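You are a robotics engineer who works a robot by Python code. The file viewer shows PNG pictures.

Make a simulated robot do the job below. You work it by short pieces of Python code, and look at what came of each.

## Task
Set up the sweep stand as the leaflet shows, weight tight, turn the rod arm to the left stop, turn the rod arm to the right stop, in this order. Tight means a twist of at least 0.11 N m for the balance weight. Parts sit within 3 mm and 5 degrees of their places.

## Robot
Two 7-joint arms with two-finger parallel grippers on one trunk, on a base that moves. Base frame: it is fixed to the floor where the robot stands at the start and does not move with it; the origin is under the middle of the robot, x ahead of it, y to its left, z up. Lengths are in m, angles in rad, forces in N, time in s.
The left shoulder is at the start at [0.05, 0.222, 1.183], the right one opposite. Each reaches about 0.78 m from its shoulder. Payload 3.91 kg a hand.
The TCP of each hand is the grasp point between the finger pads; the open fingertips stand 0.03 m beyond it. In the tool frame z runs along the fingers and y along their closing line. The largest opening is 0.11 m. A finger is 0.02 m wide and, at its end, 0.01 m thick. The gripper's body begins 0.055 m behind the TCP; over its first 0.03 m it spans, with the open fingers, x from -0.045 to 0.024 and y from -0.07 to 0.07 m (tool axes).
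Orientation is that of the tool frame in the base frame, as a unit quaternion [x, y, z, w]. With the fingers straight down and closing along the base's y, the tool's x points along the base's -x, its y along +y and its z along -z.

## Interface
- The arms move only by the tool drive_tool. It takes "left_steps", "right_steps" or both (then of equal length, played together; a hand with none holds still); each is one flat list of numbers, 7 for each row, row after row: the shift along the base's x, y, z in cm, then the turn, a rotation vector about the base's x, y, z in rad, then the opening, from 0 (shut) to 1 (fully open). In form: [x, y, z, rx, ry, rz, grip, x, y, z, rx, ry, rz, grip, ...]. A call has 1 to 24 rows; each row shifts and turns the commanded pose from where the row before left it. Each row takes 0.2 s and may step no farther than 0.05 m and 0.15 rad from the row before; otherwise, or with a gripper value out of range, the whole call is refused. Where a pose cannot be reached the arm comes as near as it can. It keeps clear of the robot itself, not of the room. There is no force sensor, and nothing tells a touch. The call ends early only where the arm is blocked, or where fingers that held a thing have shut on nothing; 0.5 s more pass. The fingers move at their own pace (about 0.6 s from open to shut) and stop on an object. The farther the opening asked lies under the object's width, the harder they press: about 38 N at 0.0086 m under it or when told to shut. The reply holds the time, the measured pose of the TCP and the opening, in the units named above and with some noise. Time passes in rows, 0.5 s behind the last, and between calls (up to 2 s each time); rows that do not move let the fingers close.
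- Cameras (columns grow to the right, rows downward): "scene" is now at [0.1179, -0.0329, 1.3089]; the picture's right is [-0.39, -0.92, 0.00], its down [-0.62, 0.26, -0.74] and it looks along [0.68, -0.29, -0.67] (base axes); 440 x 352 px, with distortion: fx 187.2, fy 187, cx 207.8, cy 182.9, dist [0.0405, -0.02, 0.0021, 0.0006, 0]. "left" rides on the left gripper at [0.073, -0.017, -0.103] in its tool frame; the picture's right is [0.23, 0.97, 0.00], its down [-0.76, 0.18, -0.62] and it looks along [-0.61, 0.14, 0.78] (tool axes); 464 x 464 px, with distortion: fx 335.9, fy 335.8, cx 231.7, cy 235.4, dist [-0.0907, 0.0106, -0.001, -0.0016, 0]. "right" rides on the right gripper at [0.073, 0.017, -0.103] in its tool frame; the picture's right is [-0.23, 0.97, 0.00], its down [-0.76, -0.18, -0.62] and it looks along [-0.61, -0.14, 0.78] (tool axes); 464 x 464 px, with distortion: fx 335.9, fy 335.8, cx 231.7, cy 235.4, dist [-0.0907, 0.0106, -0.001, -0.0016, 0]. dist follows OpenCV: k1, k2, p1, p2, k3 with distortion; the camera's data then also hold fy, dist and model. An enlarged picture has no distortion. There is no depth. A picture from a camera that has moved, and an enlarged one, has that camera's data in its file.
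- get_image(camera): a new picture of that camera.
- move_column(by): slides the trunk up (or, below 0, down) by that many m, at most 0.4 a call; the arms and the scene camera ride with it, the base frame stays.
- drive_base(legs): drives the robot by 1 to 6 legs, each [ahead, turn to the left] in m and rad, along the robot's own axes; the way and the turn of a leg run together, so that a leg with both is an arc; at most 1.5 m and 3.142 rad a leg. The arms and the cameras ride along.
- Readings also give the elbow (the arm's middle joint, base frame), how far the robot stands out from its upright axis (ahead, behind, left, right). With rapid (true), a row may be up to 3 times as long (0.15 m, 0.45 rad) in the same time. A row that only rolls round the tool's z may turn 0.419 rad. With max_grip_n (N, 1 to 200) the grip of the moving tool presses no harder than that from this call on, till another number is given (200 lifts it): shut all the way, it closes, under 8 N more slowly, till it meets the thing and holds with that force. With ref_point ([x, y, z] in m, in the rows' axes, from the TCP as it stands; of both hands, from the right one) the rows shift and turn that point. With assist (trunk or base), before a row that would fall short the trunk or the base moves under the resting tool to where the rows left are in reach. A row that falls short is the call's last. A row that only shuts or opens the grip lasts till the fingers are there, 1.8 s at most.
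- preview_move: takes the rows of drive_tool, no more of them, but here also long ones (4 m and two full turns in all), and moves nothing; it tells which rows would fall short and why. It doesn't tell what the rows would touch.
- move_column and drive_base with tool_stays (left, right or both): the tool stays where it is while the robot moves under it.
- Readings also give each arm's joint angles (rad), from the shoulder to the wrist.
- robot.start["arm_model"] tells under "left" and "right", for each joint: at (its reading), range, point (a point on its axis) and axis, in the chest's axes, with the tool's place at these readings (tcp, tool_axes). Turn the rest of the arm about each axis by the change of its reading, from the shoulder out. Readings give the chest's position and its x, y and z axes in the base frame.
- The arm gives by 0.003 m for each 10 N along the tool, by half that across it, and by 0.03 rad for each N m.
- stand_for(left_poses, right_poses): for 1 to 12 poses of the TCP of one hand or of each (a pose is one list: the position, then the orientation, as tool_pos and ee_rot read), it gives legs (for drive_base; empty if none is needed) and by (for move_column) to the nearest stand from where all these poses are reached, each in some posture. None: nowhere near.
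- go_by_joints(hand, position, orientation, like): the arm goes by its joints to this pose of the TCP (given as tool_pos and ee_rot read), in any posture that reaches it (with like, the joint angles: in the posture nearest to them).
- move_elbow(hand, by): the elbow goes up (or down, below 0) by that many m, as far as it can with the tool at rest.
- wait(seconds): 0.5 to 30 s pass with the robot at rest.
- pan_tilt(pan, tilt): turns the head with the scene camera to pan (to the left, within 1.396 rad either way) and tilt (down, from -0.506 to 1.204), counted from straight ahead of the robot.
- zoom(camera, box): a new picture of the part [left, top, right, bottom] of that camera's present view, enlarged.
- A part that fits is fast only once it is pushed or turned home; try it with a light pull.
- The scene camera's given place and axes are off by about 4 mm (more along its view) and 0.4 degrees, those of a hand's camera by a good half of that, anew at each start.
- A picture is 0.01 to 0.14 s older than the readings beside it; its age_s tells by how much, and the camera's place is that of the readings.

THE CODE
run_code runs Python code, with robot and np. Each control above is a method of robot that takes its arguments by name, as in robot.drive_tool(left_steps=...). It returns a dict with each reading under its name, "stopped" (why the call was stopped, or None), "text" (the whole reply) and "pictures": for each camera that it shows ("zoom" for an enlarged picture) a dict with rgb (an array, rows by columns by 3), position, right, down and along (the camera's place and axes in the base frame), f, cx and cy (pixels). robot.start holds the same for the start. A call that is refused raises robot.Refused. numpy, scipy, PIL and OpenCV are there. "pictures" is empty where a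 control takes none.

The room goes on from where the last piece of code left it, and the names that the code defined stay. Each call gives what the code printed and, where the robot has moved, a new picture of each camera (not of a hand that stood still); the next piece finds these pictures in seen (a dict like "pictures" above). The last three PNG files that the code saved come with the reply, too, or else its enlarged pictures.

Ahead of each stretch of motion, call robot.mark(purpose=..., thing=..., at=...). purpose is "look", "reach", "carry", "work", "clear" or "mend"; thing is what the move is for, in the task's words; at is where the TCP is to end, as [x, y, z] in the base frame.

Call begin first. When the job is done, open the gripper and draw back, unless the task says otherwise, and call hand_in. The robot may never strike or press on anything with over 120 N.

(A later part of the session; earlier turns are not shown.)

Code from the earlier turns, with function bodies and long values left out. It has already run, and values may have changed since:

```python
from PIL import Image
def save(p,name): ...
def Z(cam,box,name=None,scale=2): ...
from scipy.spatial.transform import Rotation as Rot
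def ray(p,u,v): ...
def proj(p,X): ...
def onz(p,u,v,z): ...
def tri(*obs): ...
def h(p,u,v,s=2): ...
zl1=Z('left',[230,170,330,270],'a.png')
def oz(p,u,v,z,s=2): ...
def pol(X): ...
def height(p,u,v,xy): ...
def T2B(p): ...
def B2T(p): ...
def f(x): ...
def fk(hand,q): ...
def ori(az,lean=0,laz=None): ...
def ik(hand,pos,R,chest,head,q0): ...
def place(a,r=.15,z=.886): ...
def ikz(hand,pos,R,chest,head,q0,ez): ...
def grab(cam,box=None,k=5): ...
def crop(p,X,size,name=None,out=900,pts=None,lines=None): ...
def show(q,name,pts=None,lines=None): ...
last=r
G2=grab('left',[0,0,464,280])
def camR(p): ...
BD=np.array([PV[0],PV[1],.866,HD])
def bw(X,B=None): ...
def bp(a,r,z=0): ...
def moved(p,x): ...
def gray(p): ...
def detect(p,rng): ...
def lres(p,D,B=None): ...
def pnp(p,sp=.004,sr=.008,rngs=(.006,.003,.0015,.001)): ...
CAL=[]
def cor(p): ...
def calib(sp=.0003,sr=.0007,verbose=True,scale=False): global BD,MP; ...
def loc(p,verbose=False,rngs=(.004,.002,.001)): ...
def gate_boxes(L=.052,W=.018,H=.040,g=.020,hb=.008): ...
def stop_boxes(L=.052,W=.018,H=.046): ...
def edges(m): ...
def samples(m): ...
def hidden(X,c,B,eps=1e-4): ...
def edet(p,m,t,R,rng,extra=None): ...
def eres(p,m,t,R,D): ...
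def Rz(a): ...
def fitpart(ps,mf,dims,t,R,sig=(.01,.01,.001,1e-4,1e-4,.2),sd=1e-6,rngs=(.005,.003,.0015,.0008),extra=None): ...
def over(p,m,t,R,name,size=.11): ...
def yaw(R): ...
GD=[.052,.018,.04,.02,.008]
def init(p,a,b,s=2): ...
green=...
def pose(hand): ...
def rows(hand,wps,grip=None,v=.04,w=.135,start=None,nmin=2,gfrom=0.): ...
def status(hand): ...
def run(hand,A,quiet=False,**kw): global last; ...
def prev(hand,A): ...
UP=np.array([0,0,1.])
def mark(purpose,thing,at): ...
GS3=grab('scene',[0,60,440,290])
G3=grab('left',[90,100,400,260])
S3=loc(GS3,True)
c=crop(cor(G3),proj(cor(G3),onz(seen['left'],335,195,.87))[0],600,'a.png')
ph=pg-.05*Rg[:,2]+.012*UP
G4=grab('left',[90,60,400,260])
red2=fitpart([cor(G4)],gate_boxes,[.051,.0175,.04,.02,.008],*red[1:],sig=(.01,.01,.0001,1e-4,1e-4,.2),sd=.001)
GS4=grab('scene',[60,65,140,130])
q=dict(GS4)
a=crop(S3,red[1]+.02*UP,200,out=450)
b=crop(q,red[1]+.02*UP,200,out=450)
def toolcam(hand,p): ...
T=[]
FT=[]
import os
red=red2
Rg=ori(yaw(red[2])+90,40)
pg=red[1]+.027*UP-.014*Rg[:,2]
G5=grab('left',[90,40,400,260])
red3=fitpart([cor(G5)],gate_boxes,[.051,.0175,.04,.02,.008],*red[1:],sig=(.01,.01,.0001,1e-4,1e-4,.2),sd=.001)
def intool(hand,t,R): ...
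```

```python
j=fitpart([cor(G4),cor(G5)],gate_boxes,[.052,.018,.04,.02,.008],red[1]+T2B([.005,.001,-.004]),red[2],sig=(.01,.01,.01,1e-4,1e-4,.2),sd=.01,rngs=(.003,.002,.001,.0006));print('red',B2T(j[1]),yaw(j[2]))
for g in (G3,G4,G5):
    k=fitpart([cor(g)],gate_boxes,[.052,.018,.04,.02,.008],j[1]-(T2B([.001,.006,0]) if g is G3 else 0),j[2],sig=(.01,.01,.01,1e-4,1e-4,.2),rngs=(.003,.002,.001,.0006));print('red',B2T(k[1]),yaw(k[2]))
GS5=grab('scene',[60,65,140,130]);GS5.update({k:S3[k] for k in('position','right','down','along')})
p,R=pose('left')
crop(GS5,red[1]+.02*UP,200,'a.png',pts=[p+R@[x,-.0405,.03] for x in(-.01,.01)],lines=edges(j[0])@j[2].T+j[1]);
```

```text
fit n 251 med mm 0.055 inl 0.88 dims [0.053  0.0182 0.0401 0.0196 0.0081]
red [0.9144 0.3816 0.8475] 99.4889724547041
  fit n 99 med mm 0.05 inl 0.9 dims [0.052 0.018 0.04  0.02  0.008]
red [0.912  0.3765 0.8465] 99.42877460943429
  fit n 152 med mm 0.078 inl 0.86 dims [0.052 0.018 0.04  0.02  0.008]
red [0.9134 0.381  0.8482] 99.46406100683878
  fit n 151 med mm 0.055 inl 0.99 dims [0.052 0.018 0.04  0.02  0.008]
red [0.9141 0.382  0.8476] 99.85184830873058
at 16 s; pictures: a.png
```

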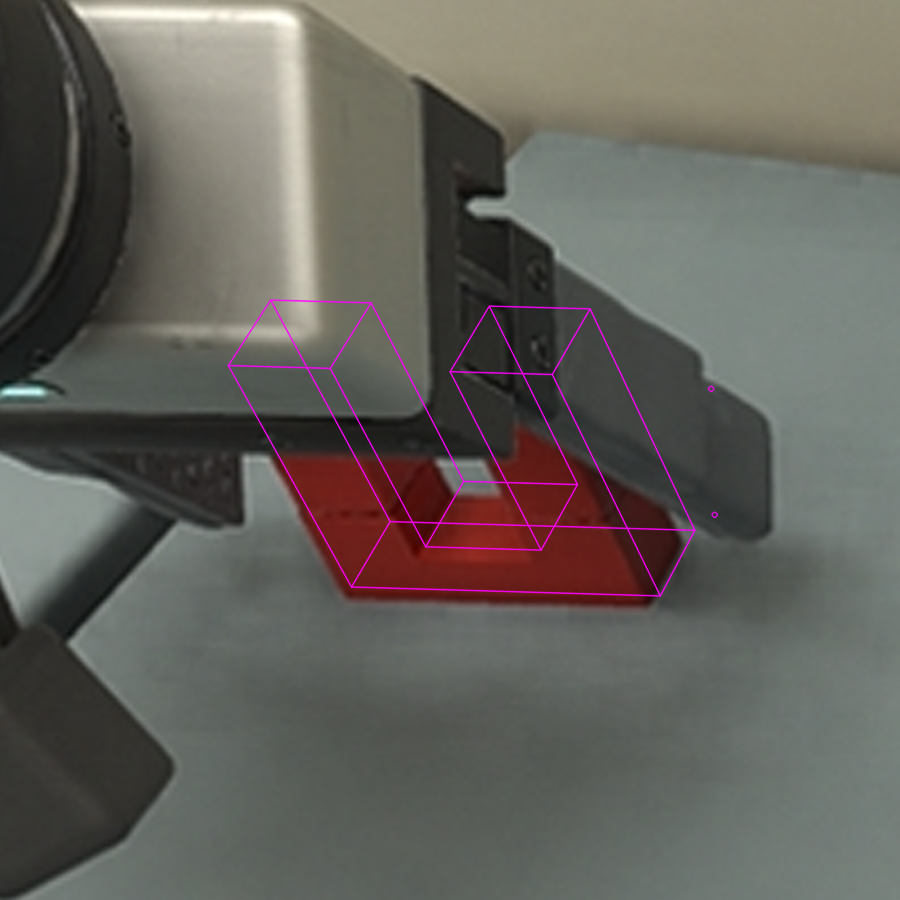

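```python
red=k;zt=.8495
p,R=pose('left');d=T2B([.0062,.0015,-.0035]);mark('reach','red gate',p+d)
run('left',[[*(d*100),0,0,.004,.62],[0,0,0,0,0,0,.52],[0,0,0,0,0,0,0]])
G6=grab('left',[110,70,370,260]);G6['r']=last
k=fitpart([cor(G6)],gate_boxes,GD,*red[1:],sig=(.01,.01,.01,.02,.02,.2),rngs=(.003,.002,.001,.0006));print('red',B2T(k[1]),yaw(k[2]),k[2][:,2]);print(intool('left',*k[1:]))
over(cor(G6),*k,'a.png',.08);
```

```text
["left joints allow a turn about the tool's z of: [2.793, -3.316]"]
left tcpT [0.9037 0.3791 0.8855] x [-0.7552 -0.1257 -0.6433] z [ 0.6348  0.1042 -0.7656] open 0.0515 q [1.299, 0.771, -1.686, 0.531, 1.864, -0.557, -0.183] elbow [0.5253 0.2673 1.1189] chest z 1.1817 t 17.4
  fit n 150 med mm 0.043 inl 0.94 dims [0.052 0.018 0.04  0.02  0.008]
red [0.9135 0.3809 0.8491] 99.68399079421741 [-0.0039  0.0024  1.    ]
(array([0.0157, 0.0001, 0.0343]), array([[ 0.0043,  0.7683, -0.6401],
       [ 1.    , -0.005 ,  0.0006],
       [-0.0027, -0.6401, -0.7683]]))
at 17 s; pictures: scene, left, a.png
```

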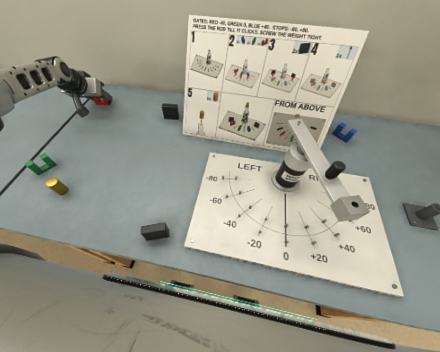

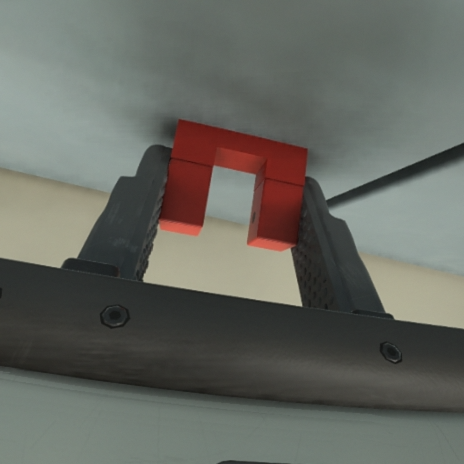

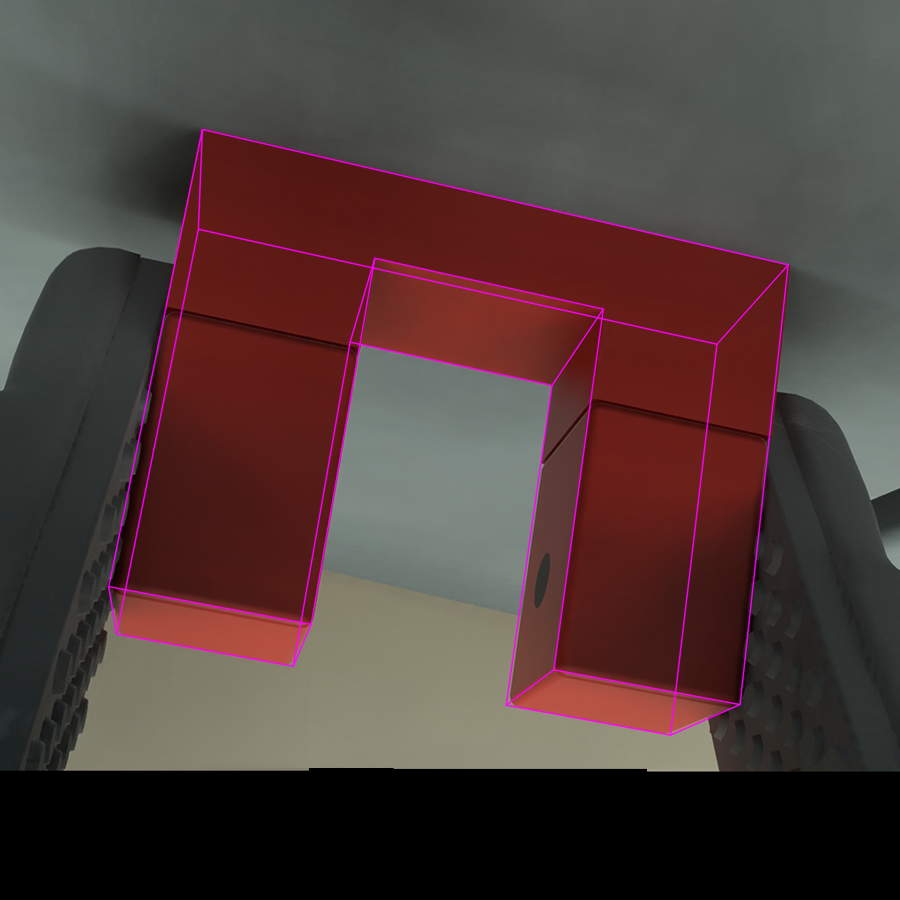

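```python
def target(a,rel,near,h_=0):
    """tool pose that puts the held part (rel = its pose in the tool) h_ over its place"""
    best=None
    for s in(0,np.pi):
        Rp=Rz(BD[3]+np.radians(a)+s);Q=Rp@rel[1].T;d=Rot.from_matrix(Q@near.T).magnitude()
        if best is None or d<best[0]: best=(d,bw(bp(a,.15,h_))[0]-Q@rel[0],Q)
    return best[1:]
def inworld(hand,rel):
    p,Q=pose(hand);return p+Q@rel[0],Q@rel[1]
def err(a,t,R):
    Q=Rz(BD[3]+np.radians(180+a));e=Q.T@(t-bw(bp(a,.15))[0]);M=Q.T@R
    if M[0,0]<0: M=M@Rz(np.pi)
    w=Rot.from_matrix(M).as_rotvec();print('   radial, tangential, up mm',(e*1000).round(2),'rot deg',np.degrees(w).round(2));return Q@e,Q@w
rel=intool('left',*k[1:]);pp,Rp=target(-40,rel,ori(50,40));p,R=pose('left')
A=rows('left',[(p+T2B([-.015,-.005,.045]),R),(T2B([.76,.17,.99]),ori(125,40)),(pp+T2B([.02,.035,.075]),ori(58,40)),(pp+.024*UP,Rp)]);print(len(A));prev('left',A)
mark('carry','red gate',pp);run('left',A)
G7=grab('left',[0,0,464,290]);G7['r']=last;GS7=grab('scene',[190,140,390,280]);L7=loc(G7,True);S7=loc(GS7,True)
k=fitpart([L7],gate_boxes,GD,*inworld('left',rel),sig=(.005,.005,.005,.02,.02,.02),rngs=(.003,.002,.001,.0006));err(-40,*k[1:]);err(-40,*inworld('left',rel))
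PINS=np.array([bp(a,r_,z) for a in range(-80,81,20) for r_ in(.132,.168) for z in(0,.012)])
crop(L7,k[1],1200,'a.png',pts=bw(PINS),lines=edges(k[0])@k[2].T+k[1]);crop(S7,k[1],250,'b.png',pts=bw(PINS),lines=edges(k[0])@k[2].T+k[1]);
```

```text
21
every row is in reach
["left joints allow a turn about the tool's z of: [1.92, -4.712]"]
left tcpT [ 0.5784 -0.1791  0.9229] x [ 0.4979  0.5838 -0.6412] z [-0.411  -0.4923 -0.7673] open 0.0515 q [1.375, 0.445, -1.717, 1.778, 1.986, -1.014, -1.161] elbow [0.5742 0.1863 1.1263] chest z 1.1822 t 22.0
pnp [-0.0005  0.0013  0.003  -0.0032  0.0026  0.0028] 179 9e-05
pnp [-0.      0.0006  0.0005  0.0009 -0.0003 -0.0003] 207 8e-05
  fit n 150 med mm 0.055 inl 0.91 dims [0.052 0.018 0.04  0.02  0.008]
   radial, tangential, up mm [-0.3   1.16 24.34] rot deg [0.28 0.5  0.38]
   radial, tangential, up mm [-0.73 -0.5  24.73] rot deg [0.09 0.26 0.09]
at 22 s; pictures: scene, left, a.png, b.png
```

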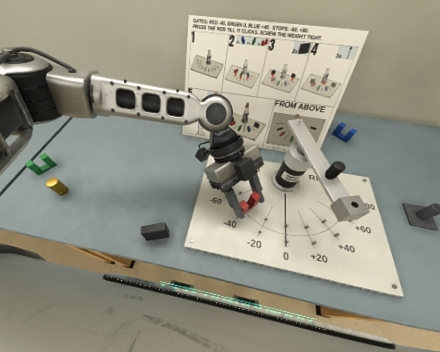

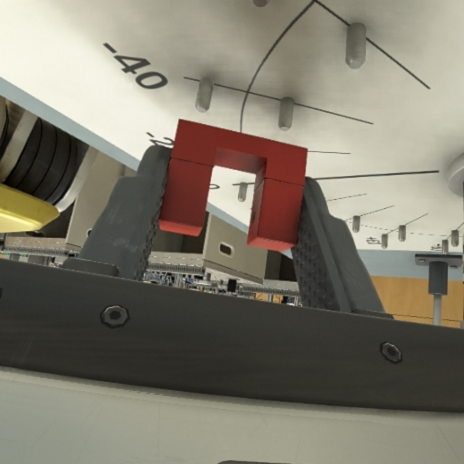

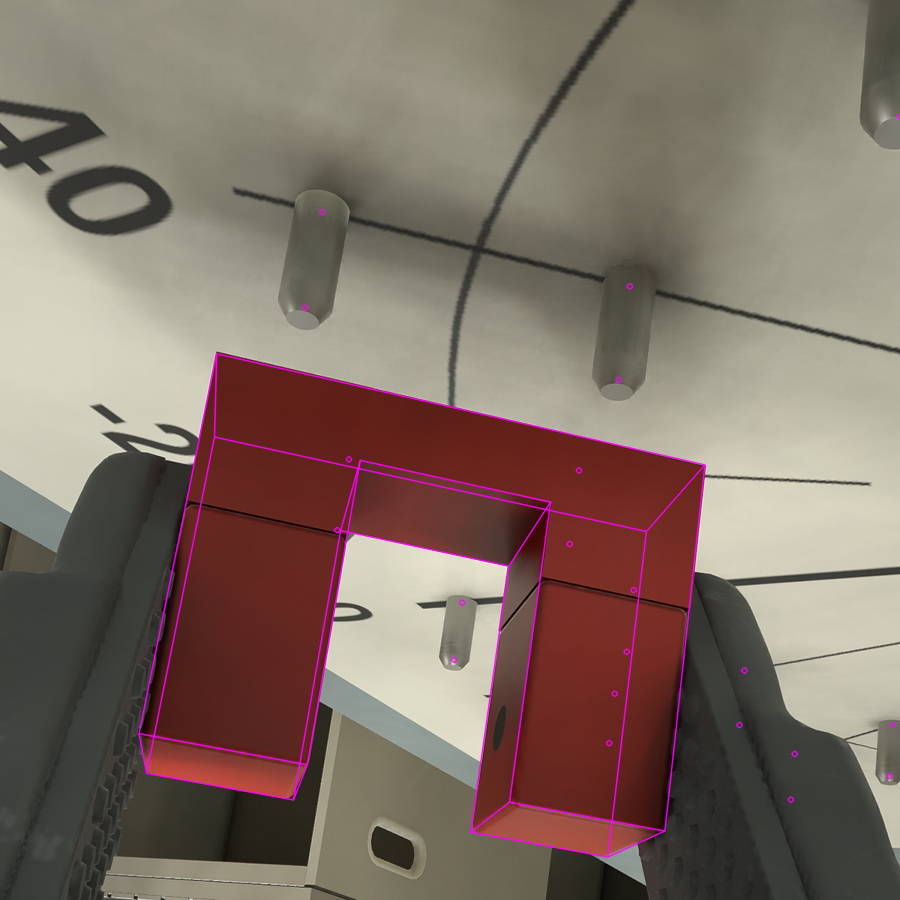

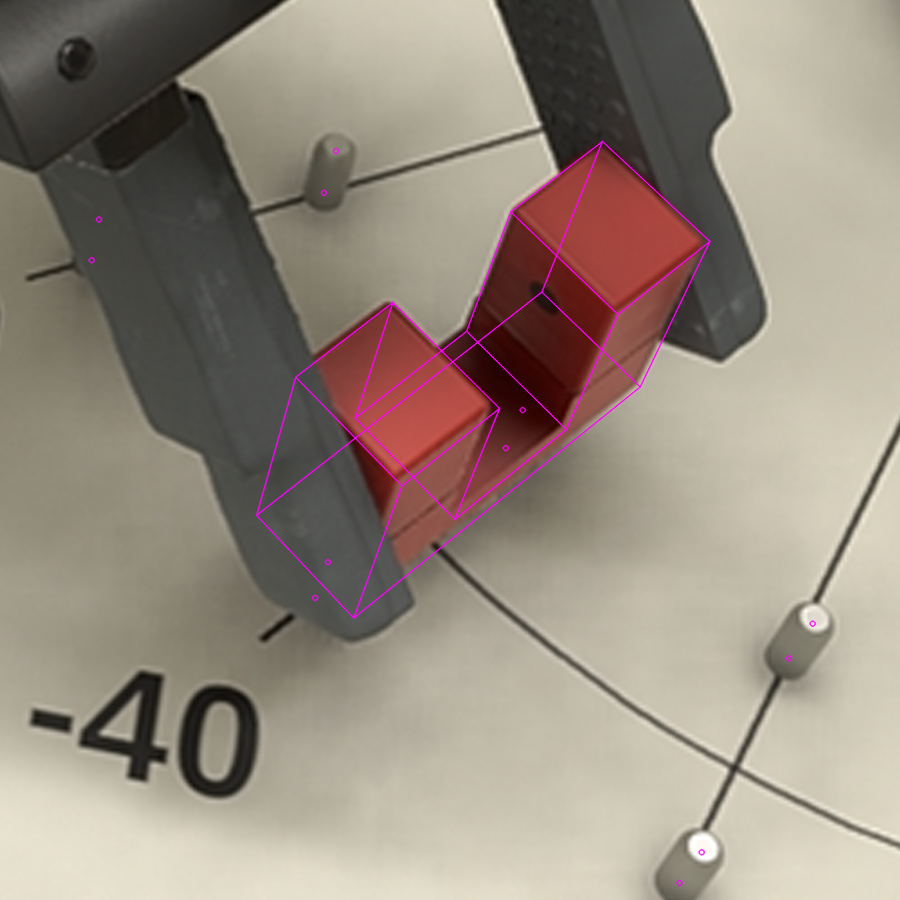

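```python
PINS=np.array([bp(a,r_,z) for a in range(-80,81,20) for r_ in(.132,.168) for z in(0,.014)])
def handmask(hand,cam):
    p,Q=pose(hand);o=last[hand+'_opening']/2
    B=[([-.012,o+.0005,-.06],[.012,o+.016,.032]),([-.012,-o-.016,-.06],[.012,-o-.0005,.032]),([-.047,-.065,-.2],[.03,.065,-.052]),([.03,-.045,-.16],[.1,.045,-.085])]
    return lambda W: hidden((W-p)@Q,Q.T@(cam['position']-p),B)
_edet=edet
def edet(p,m,t,R,rng,extra=None):
    return _edet(p,m,t,R,rng,handmask(extra,p) if isinstance(extra,str) else extra)
G7=grab('left',[0,0,464,290]);GS7=grab('scene',[190,140,390,280]);L7=loc(G7,True);S7=loc(GS7,True)
k=fitpart([L7],gate_boxes,GD,*k[1:],sig=(.005,.005,.005,.02,.02,.02),rngs=(.002,.001,.0006),extra='left');err(-40,*k[1:])
k2=fitpart([L7,S7],gate_boxes,GD,*k[1:],sig=(.005,.005,.005,.02,.02,.02),sd=.001,rngs=(.002,.001,.0006),extra='left');e,w=err(-40,*k2[1:])
crop(S7,k[1],200,'b.png',pts=bw(PINS),lines=edges(k2[0])@k2[2].T+k2[1]);
```

```text
pnp [-0.0005  0.0013  0.003  -0.0032  0.0026  0.0028] 179 9e-05
pnp [-0.      0.0007  0.0006  0.0009 -0.0003 -0.0003] 208 8e-05
numpy/_core/fromnumeric.py:3860: RuntimeWarning: Mean of empty slice.
  return _methods._mean(a, axis=axis, dtype=dtype,
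numpy/_core/_methods.py:144: RuntimeWarning: invalid value encountered in scalar divide
  ret = ret.dtype.type(ret / rcount)
code19:49: RuntimeWarning: Mean of empty slice.
  e=np.concatenate([eres(p,*un(x),D) for p,D in zip(ps,Ds)]);print('  fit n',len(e),'med mm',round(np.median(abs(e))*1000,3),'inl',(abs(e)<.0003).mean().round(2),'dims',dims+x[6:])
  fit n 0 med mm nan inl nan dims [0.052 0.018 0.04  0.02  0.008]
   radial, tangential, up mm [-0.3   1.16 24.34] rot deg [0.28 0.5  0.38]
  fit n 124 med mm 0.086 inl 0.89 dims [0.0515 0.0174 0.0389 0.0206 0.0075]
   radial, tangential, up mm [-0.98  0.5  23.78] rot deg [ 1.14  0.19 -0.66]
at 22 s; pictures: b.png
```

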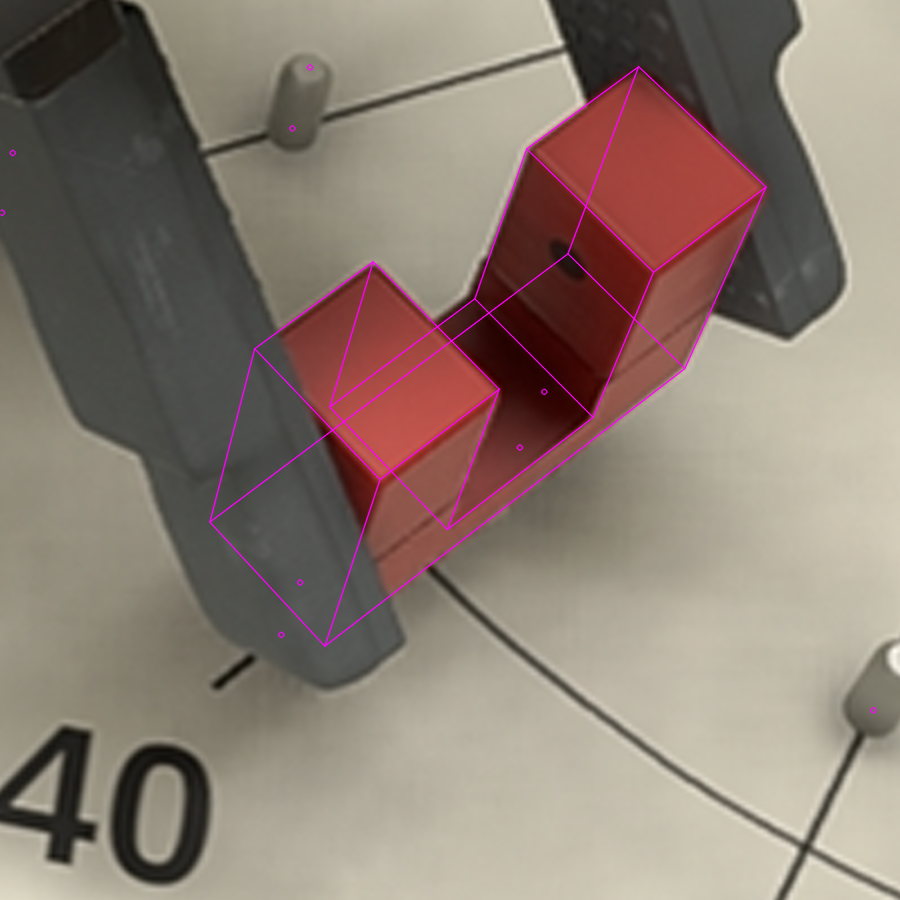

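```python
def handmask(hand,cam):
    p,Q=pose(hand);o=last[hand+'_opening']/2
    B=[([-.012,o+.002,-.06],[.012,o+.016,.032]),([-.012,-o-.016,-.06],[.012,-o-.002,.032]),([-.047,-.065,-.2],[.03,.065,-.052])]
    if cam['cam']!=hand: B.append(([.03,-.045,-.16],[.1,.045,-.085]))
    return lambda W: hidden((W-p)@Q,Q.T@(cam['position']-p),B)
k=fitpart([L7,S7],gate_boxes,GD,*k[1:],sig=(.005,.005,.005,.02,.02,.02),sd=.0005,rngs=(.002,.001,.0006),extra='left');e,w=err(-40,*k[1:])
def look(hand,a,mf,dims,rel,sbox=None,box=(0,0,464,290),save=True):
    g=grab(hand,box);g['r']=last;ps=[loc(g,True)]
    t,R=inworld(hand,rel)
    if sbox is not None: ps.append(loc(grab('scene',sbox),True))
    k=fitpart(ps[:1],mf,dims,t,R,sig=(.005,.005,.005,.02,.02,.02),rngs=(.003,.002,.001,.0006),extra=hand);e,w=err(a,*k[1:])
    print('   in camera',camR(ps[0]).T@(k[1]-ps[0]['position']))
    if sbox is not None:
        k=fitpart(ps,mf,dims,*k[1:],sig=(.005,.005,.005,.02,.02,.02),sd=.0005,rngs=(.002,.001,.0006),extra=hand);e,w=err(a,*k[1:])
        crop(ps[1],k[1],250,'b.png',pts=bw(PINS),lines=edges(k[0])@k[2].T+k[1])
    crop(ps[0],k[1],1100,'a.png',pts=bw(PINS),lines=edges(k[0])@k[2].T+k[1])
    HIST.append((g,ps[0]['D']))
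    return k,e,w,ps
HIST=[(G7,L7['D'])]
mark('carry','red gate',pp)
run('left',[[-e[0]*100,-e[1]*100,-.5,*(-w*.7),0],[0,0,-.4,0,0,0,0],[0,0,-.3,0,0,0,0],[0,0,-.3,0,0,0,0],[0,0,-.3,0,0,0,0]])
k,e,w,ps=look('left',-40,gate_boxes,GD,rel,[190,140,390,280])
```

```text
fit n 270 med mm 0.062 inl 0.86 dims [0.0515 0.0173 0.0402 0.0203 0.0083]
   radial, tangential, up mm [-0.08  0.76 24.35] rot deg [ 0.76  0.24 -0.73]
["left joints allow a turn about the tool's z of: [1.92, -4.712]"]
left tcpT [ 0.5785 -0.1783  0.9045] x [ 0.4921  0.5902 -0.6399] z [-0.4109 -0.4906 -0.7684] open 0.0515 q [1.356, 0.438, -1.751, 1.756, 1.977, -0.984, -1.182] elbow [0.5789 0.1877 1.121 ] chest z 1.182 t 23.4
pnp [-0.0016  0.002   0.0028 -0.0019  0.0027  0.0031] 167 0.0001
pnp [-0.0002  0.0005  0.0005  0.0006 -0.0003 -0.0004] 208 9e-05
  fit n 147 med mm 0.05 inl 0.9 dims [0.052 0.018 0.04  0.02  0.008]
   radial, tangential, up mm [-0.15  0.39  6.68] rot deg [0.1  0.23 1.02]
   in camera [ 0.0037 -0.0381  0.1388]
  fit n 266 med mm 0.077 inl 0.84 dims [0.0515 0.0176 0.04   0.0203 0.0082]
   radial, tangential, up mm [ 0.13 -0.22  6.82] rot deg [ 0.12 -0.06 -0.07]
at 23 s; pictures: scene, left, b.png, a.png
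```

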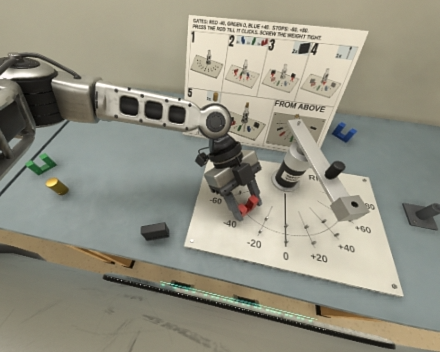

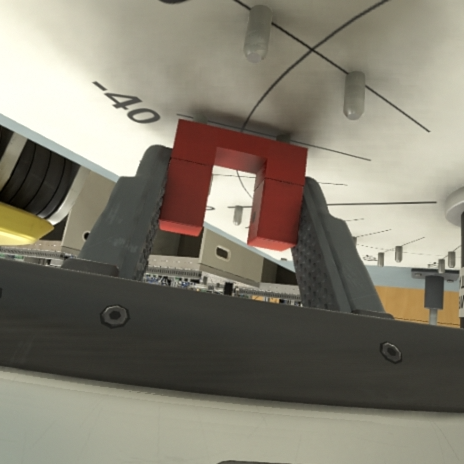

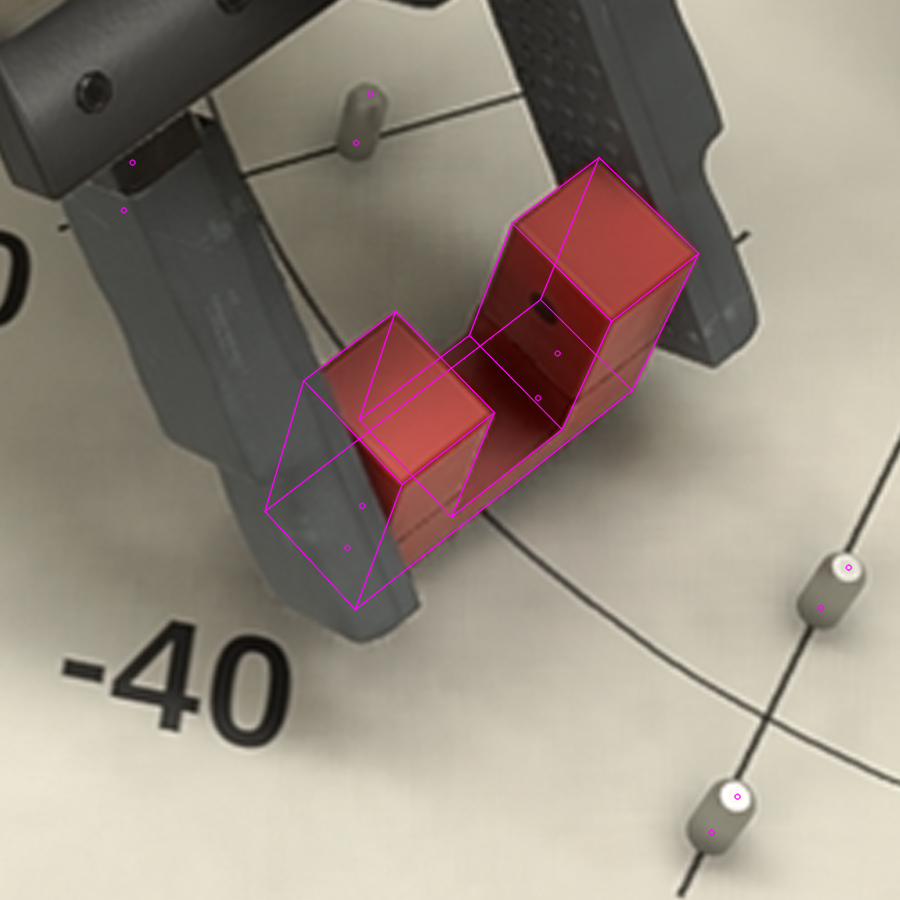

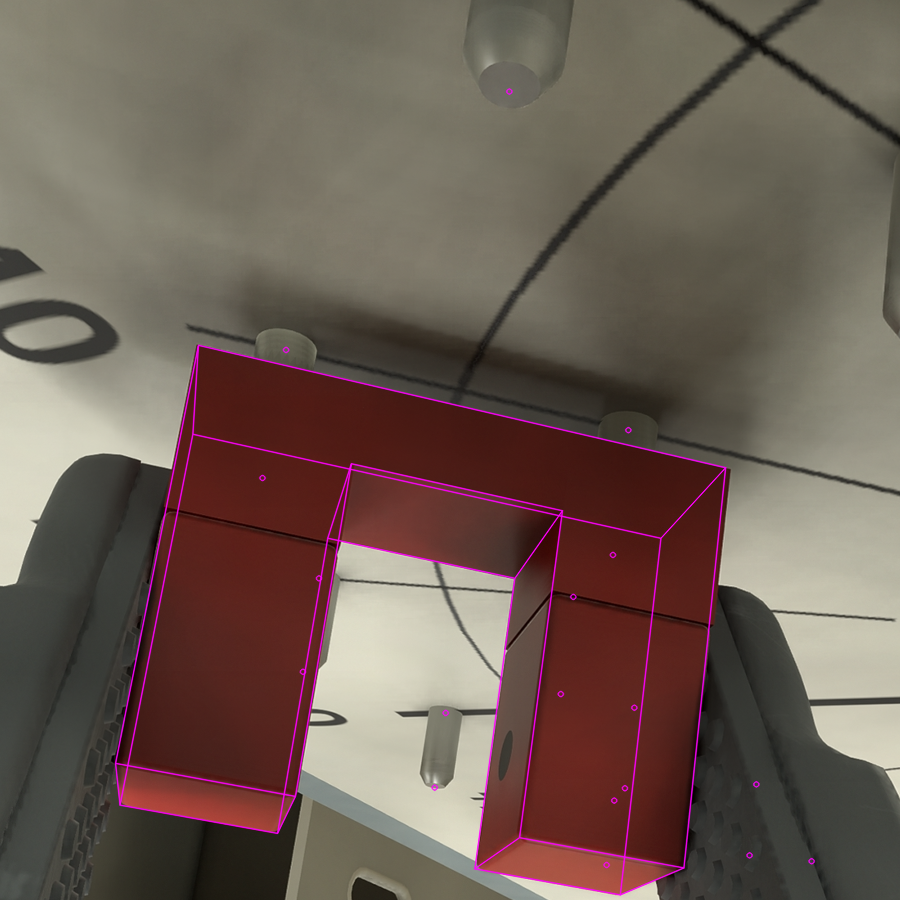

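```python
mark('work','red gate',pp)
run('left',[[0,0,-.35,0,0,0,0],[0,0,-.35,0,0,0,0],[0,0,-.25,0,0,0,0]])
k,e,w,ps=look('left',-40,gate_boxes,GD,rel,[190,140,390,280])
```

```text
["left joints allow a turn about the tool's z of: [1.745, -4.712]"]
left tcpT [ 0.578  -0.18    0.8979] x [ 0.4895  0.59   -0.6421] z [-0.4106 -0.4936 -0.7666] open 0.0515 q [1.339, 0.435, -1.754, 1.742, 1.97, -0.979, -1.194] elbow [0.5797 0.1836 1.1145] chest z 1.1821 t 24.2
pnp [-0.0011  0.002   0.0021 -0.0001  0.0045  0.0046] 171 0.00011
pnp [-0.      0.0004  0.0006  0.0005 -0.0006 -0.0006] 222 0.0001
  fit n 150 med mm 0.056 inl 0.89 dims [0.052 0.018 0.04  0.02  0.008]
   radial, tangential, up mm [ 0.    0.51 -0.75] rot deg [0.19 0.17 0.95]
   in camera [ 0.0037 -0.0381  0.1389]
  fit n 268 med mm 0.055 inl 0.81 dims [0.0514 0.0176 0.04   0.0204 0.0081]
   radial, tangential, up mm [ 0.28 -0.16 -0.55] rot deg [ 0.19 -0.11 -0.03]
at 24 s; pictures: scene, left, b.png, a.png
```

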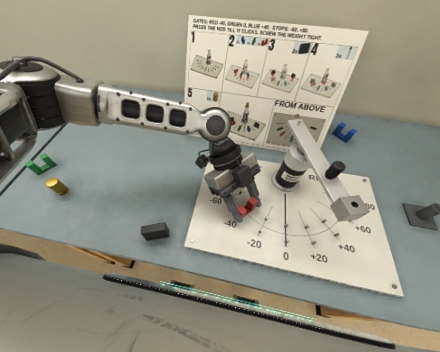

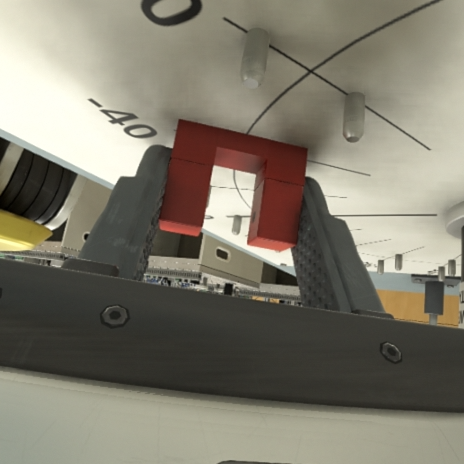

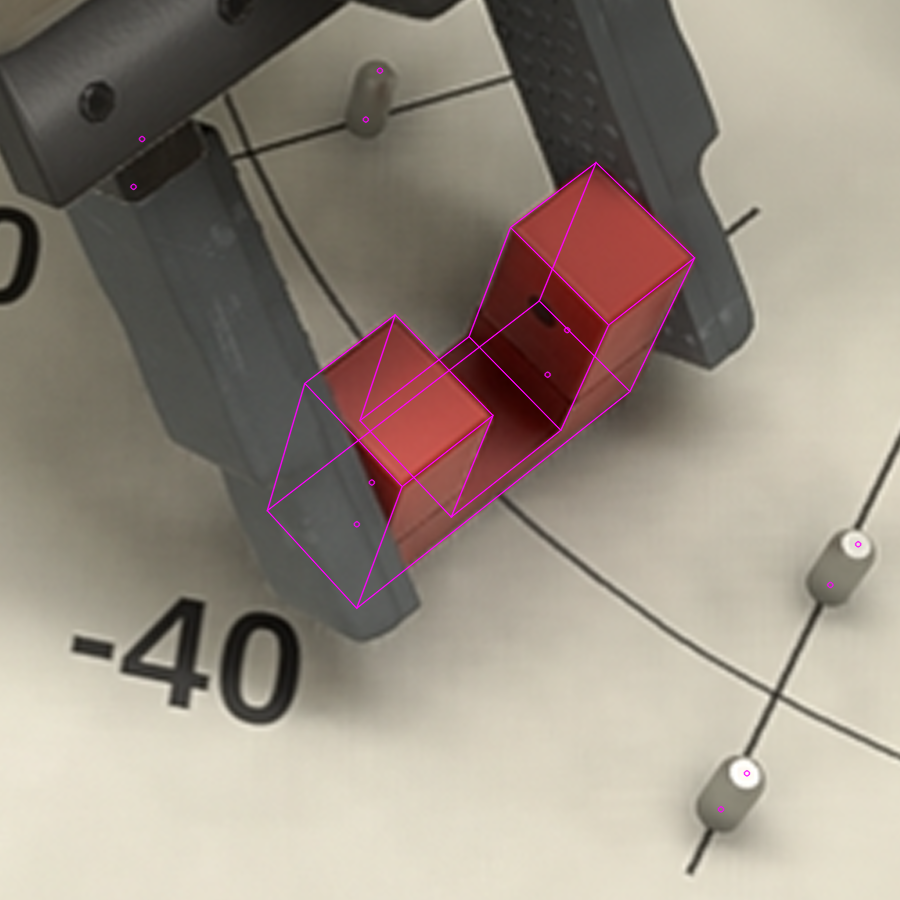

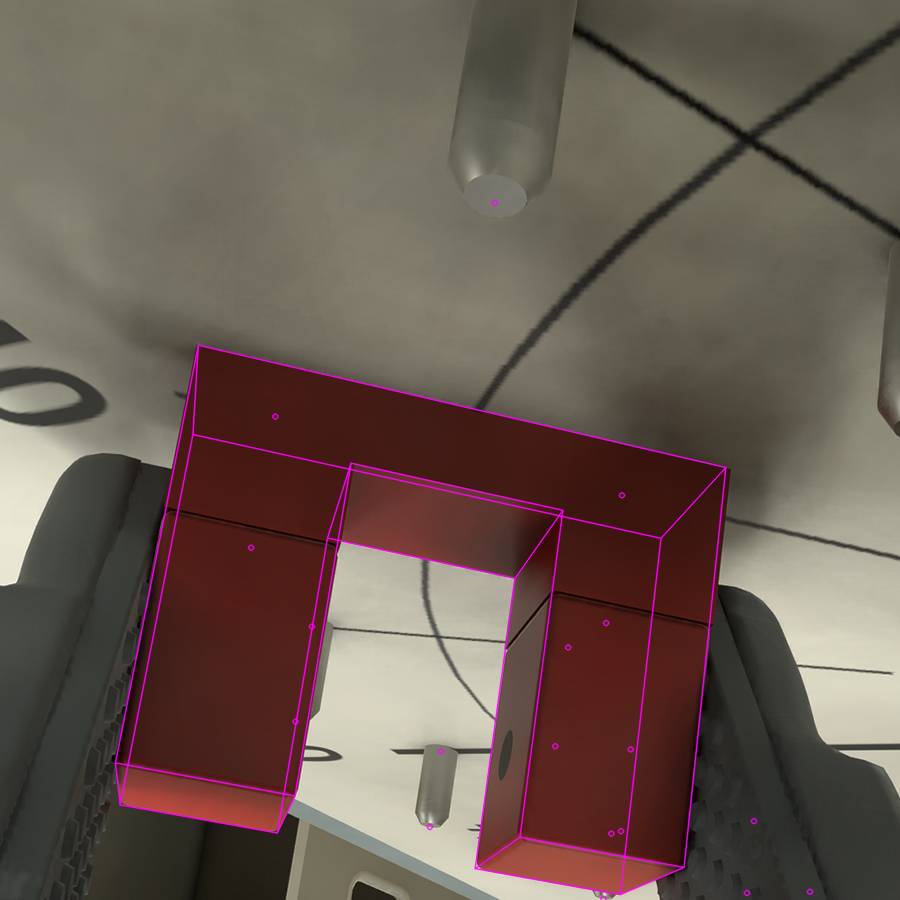

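```python
mark('work','red gate',pp)
run('left',[[0,0,.17,0,0,0,0],[0,0,.16,0,0,0,0]])
k,e,w,ps=look('left',-40,gate_boxes,GD,rel)
```

```text
["left joints allow a turn about the tool's z of: [1.92, -4.712]"]
left tcpT [ 0.578  -0.18    0.8979] x [ 0.4901  0.5915 -0.6403] z [-0.4105 -0.4914 -0.7681] open 0.0515 q [1.339, 0.436, -1.752, 1.744, 1.97, -0.979, -1.192] elbow [0.5797 0.1836 1.1145] chest z 1.1819 t 24.7
pnp [-0.0011  0.0016  0.0019 -0.0028  0.0048  0.0051] 169 0.0001
  fit n 151 med mm 0.053 inl 0.89 dims [0.052 0.018 0.04  0.02  0.008]
   radial, tangential, up mm [ 0.02  0.47 -0.75] rot deg [0.28 0.21 1.04]
   in camera [ 0.0037 -0.0381  0.1389]
at 25 s; pictures: scene, a.png
```

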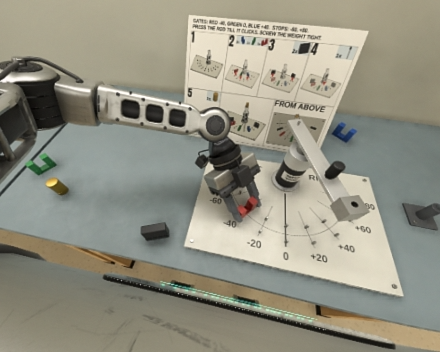

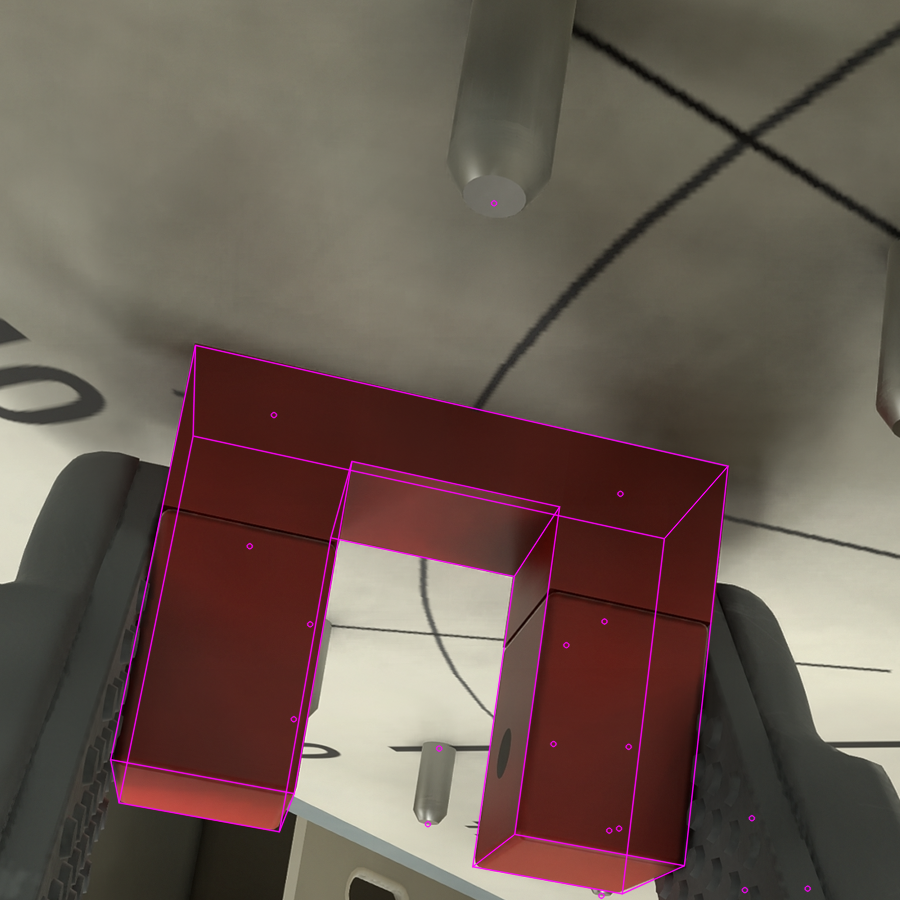

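```python
CAL+= [HIST[0],HIST[1],HIST[3],(GS7,S7['D'])]
calib(sp=.0006,sr=.0015)
zt=BD[2]-.0105
S3=loc(GS3)
green=fitpart([cor(zl1),S3],gate_boxes,GD,green[1]+T2B([.002,.002,-.003]),green[2],sig=(.01,.01,.003,1e-4,1e-4,.2),sd=.0005);print('green',B2T(green[1]),yaw(green[2]))
print(B2T(fitpart([cor(G6)],gate_boxes,GD,*red[1:],sig=(.01,.01,.01,.02,.02,.2),rngs=(.003,.002,.001,.0006))[1]))
Rg=ori(yaw(green[2])-90,33);pg=green[1]+.026*UP-.014*Rg[:,2];ph=pg-.045*Rg[:,2]+.012*UP
p,R=pose('left')
A=rows('left',[(p-.03*R[:,2]+.025*UP,R),(T2B([.62,0.0,.99]),ori(53,38)),(ph+T2B([0,-.06,.03]),Rg),(ph,Rg)]);print(len(A));prev('left',np.r_[A,rows('left',[(pg,Rg)],start=(ph,Rg))])
```

```text
left [-0.0005 -0.0024  0.0069  0.0001  0.0028 -0.0002] +- [0.0004 0.0008 0.0005 0.0007 0.001  0.0008]
right [-0.0004  0.0005  0.0019  0.0027 -0.0066 -0.0025] +- [0.0006 0.0008 0.0007 0.0011 0.0012 0.0012]
scene [ 0.0023  0.0023  0.0012 -0.0005  0.0006  0.0002] +- [0.0005 0.0007 0.0007 0.0007 0.0008 0.001 ]
board [ 0.5579 -0.491   0.8597 -0.3321] +- [0.0004 0.0004 0.0008 0.0009] scale 1.0992578451395574e-09 9.999995379508155e-07 cost 388.2087789366318
[[-0.0002 -0.0001  0.0001  0.0011  0.0011  0.0006]
 [ 0.0001  0.0002  0.0001 -0.0004 -0.0027 -0.0012]
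 [ 0.0002  0.0001 -0.0002 -0.0001 -0.0015 -0.0006]
 [-0.0002 -0.0009  0.0001  0.0027 -0.0011 -0.0031]
 [-0.0002 -0.0004  0.0004 -0.0014  0.0003 -0.0001]
 [ 0.0002 -0.0006  0.0001 -0.0006 -0.0004  0.0005]
 [-0.0002  0.001  -0.0009  0.0015 -0.      0.0001]
 [-0.     -0.0002 -0.0002 -0.0002  0.     -0.0002]
 [ 0.0005 -0.0001  0.0006 -0.0013  0.0004  0.0004]
 [-0.0005  0.0005  0.0004 -0.0002  0.0005  0.0006]
 [-0.0001  0.0001 -0.0005 -0.001   0.0025  0.0027]
 [ 0.0003  0.0003  0.0006  0.0006  0.0001 -0.0002]]
  fit n 303 med mm 0.144 inl 0.69 dims [0.052  0.0178 0.04   0.0201 0.0082]
green [0.598  0.388  0.8441] 147.93416802699267
  fit n 150 med mm 0.043 inl 0.95 dims [0.052 0.018 0.04  0.02  0.008]
[0.9154 0.3819 0.8483]
18
every row is in reach
at 25 s; pictures: scene
```

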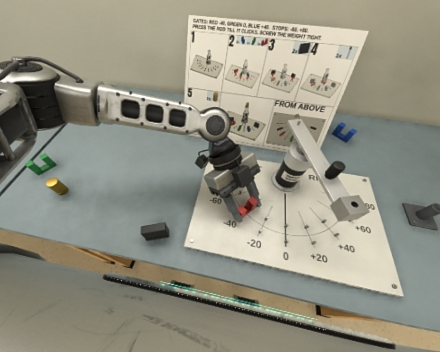

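```python
zt=.8482
green=(green[0],T2B([.596,.385,zt]),green[2])
Rg=ori(yaw(green[2])-90,33);pg=green[1]+.026*UP-.014*Rg[:,2];ph=pg-.045*Rg[:,2]+.012*UP
p,R=pose('left');p1=p-.03*R[:,2]+.025*UP
mark('clear','red gate',p1);run('left',[[0,0,-.08,0,0,0,.6],[0,0,0,0,0,0,.7]],quiet=True)
mark('reach','green gate',pg)
run('left',rows('left',[(p1,R),(T2B([.62,0.0,.99]),ori(53,38)),(ph+T2B([0,-.06,.03]),Rg),(ph,Rg)]))
def see(hand,mf,dims,part,box=(70,30,400,270),name='a.png',rngs=(.005,.003,.0015,.0006)):
    g=grab(hand,box);g['r']=last;q=cor(g)
    k=fitpart([q],mf,dims,*part[1:],sig=(.01,.01,.003,1e-4,1e-4,.2),rngs=rngs,extra=hand);print('part',B2T(k[1]),yaw(k[2]),'in tool',intool(hand,*k[1:])[0])
    over(q,*k,name,.11);return k,g
green,G8=see('left',gate_boxes,GD,green)
```

```text
["left joints allow a turn about the tool's z of: [1.745, -4.712]"]
["left joints allow a turn about the tool's z of: [0.349, -5.76]"]
left tcpT [0.612  0.4115 0.9374] x [ 0.4408  0.7119 -0.5467] z [-0.2895 -0.4638 -0.8373] open 0.0773 q [1.377, 1.185, -1.644, 0.688, 1.995, -1.868, -2.635] elbow [0.4337 0.3429 1.1574] chest z 1.1819 t 29.9
  fit n 152 med mm 0.053 inl 0.98 dims [0.052 0.018 0.04  0.02  0.008]
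part [0.5975 0.3853 0.8465] 147.98281324636577 in tool [0.0247 0.0017 0.0925]
at 30 s; pictures: scene, left, a.png
```

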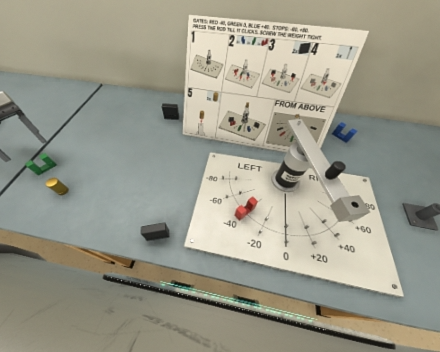

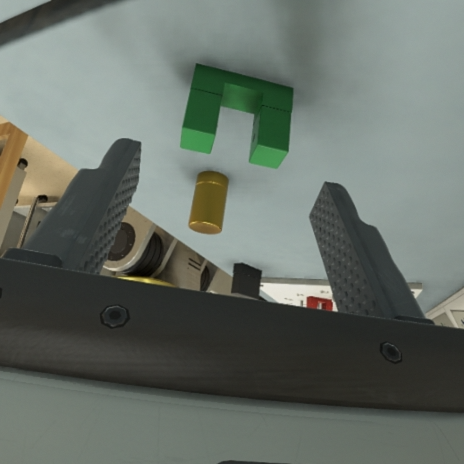

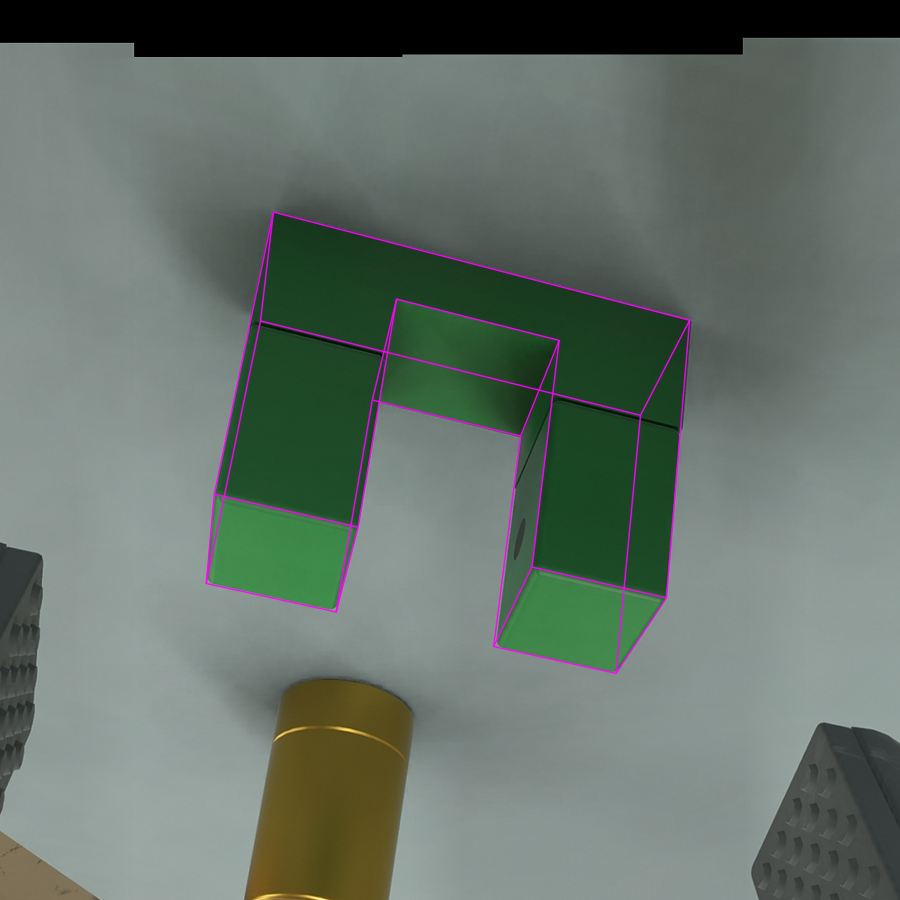

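```python
Rg=ori(yaw(green[2])-90,33);pg=green[1]+.027*UP-.014*Rg[:,2]
mark('reach','green gate',pg)
A=rows('left',[(pg-.025*Rg[:,2]+.004*UP,Rg),(pg,Rg)],v=.02,grip=.62,gfrom=.4)
run('left',np.r_[A,[[0,0,0,0,0,0,.54],[0,0,0,0,0,0,0]]]);print(B2T(pg))
k,G9=see('left',gate_boxes,GD,green,box=(120,70,370,270));rel=intool('left',*k[1:]);print(rel)
pp,Rp=target(0,rel,ori(90,33));p,R=pose('left')
A=rows('left',[(p+T2B([0,-.005,.05]),R),(T2B([.62,.15,.99]),ori(72,33)),(pp+T2B([.005,.06,.08]),ori(88,33)),(pp+T2B([0,.012,.05]),Rp),(pp+.023*UP,Rp)]);print(len(A));prev('left',np.r_[A,[[0,0,-2.5,0,0,0,0]]])
```

```text
["left joints allow a turn about the tool's z of: [0.349, -5.76]"]
left tcpT [0.6009 0.3938 0.884 ] x [ 0.4483  0.7094 -0.5439] z [-0.2927 -0.4584 -0.8392] open 0.0515 q [1.265, 1.21, -1.7, 0.803, 2.082, -1.698, -2.623] elbow [0.4214 0.3466 1.1449] chest z 1.1824 t 32.0
[0.6016 0.3917 0.8852]
  fit n 152 med mm 0.06 inl 0.89 dims [0.052 0.018 0.04  0.02  0.008]
part [0.5971 0.3861 0.8471] 148.2120139290322 in tool [0.0129 0.001  0.0356]
(array([0.0129, 0.001 , 0.0356]), array([[-0.0073, -0.8391, -0.5439],
       [-0.9999,  0.0101, -0.0021],
       [ 0.0073,  0.5439, -0.8391]]))
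21
every row is in reach
at 32 s; pictures: scene, left, a.png
```

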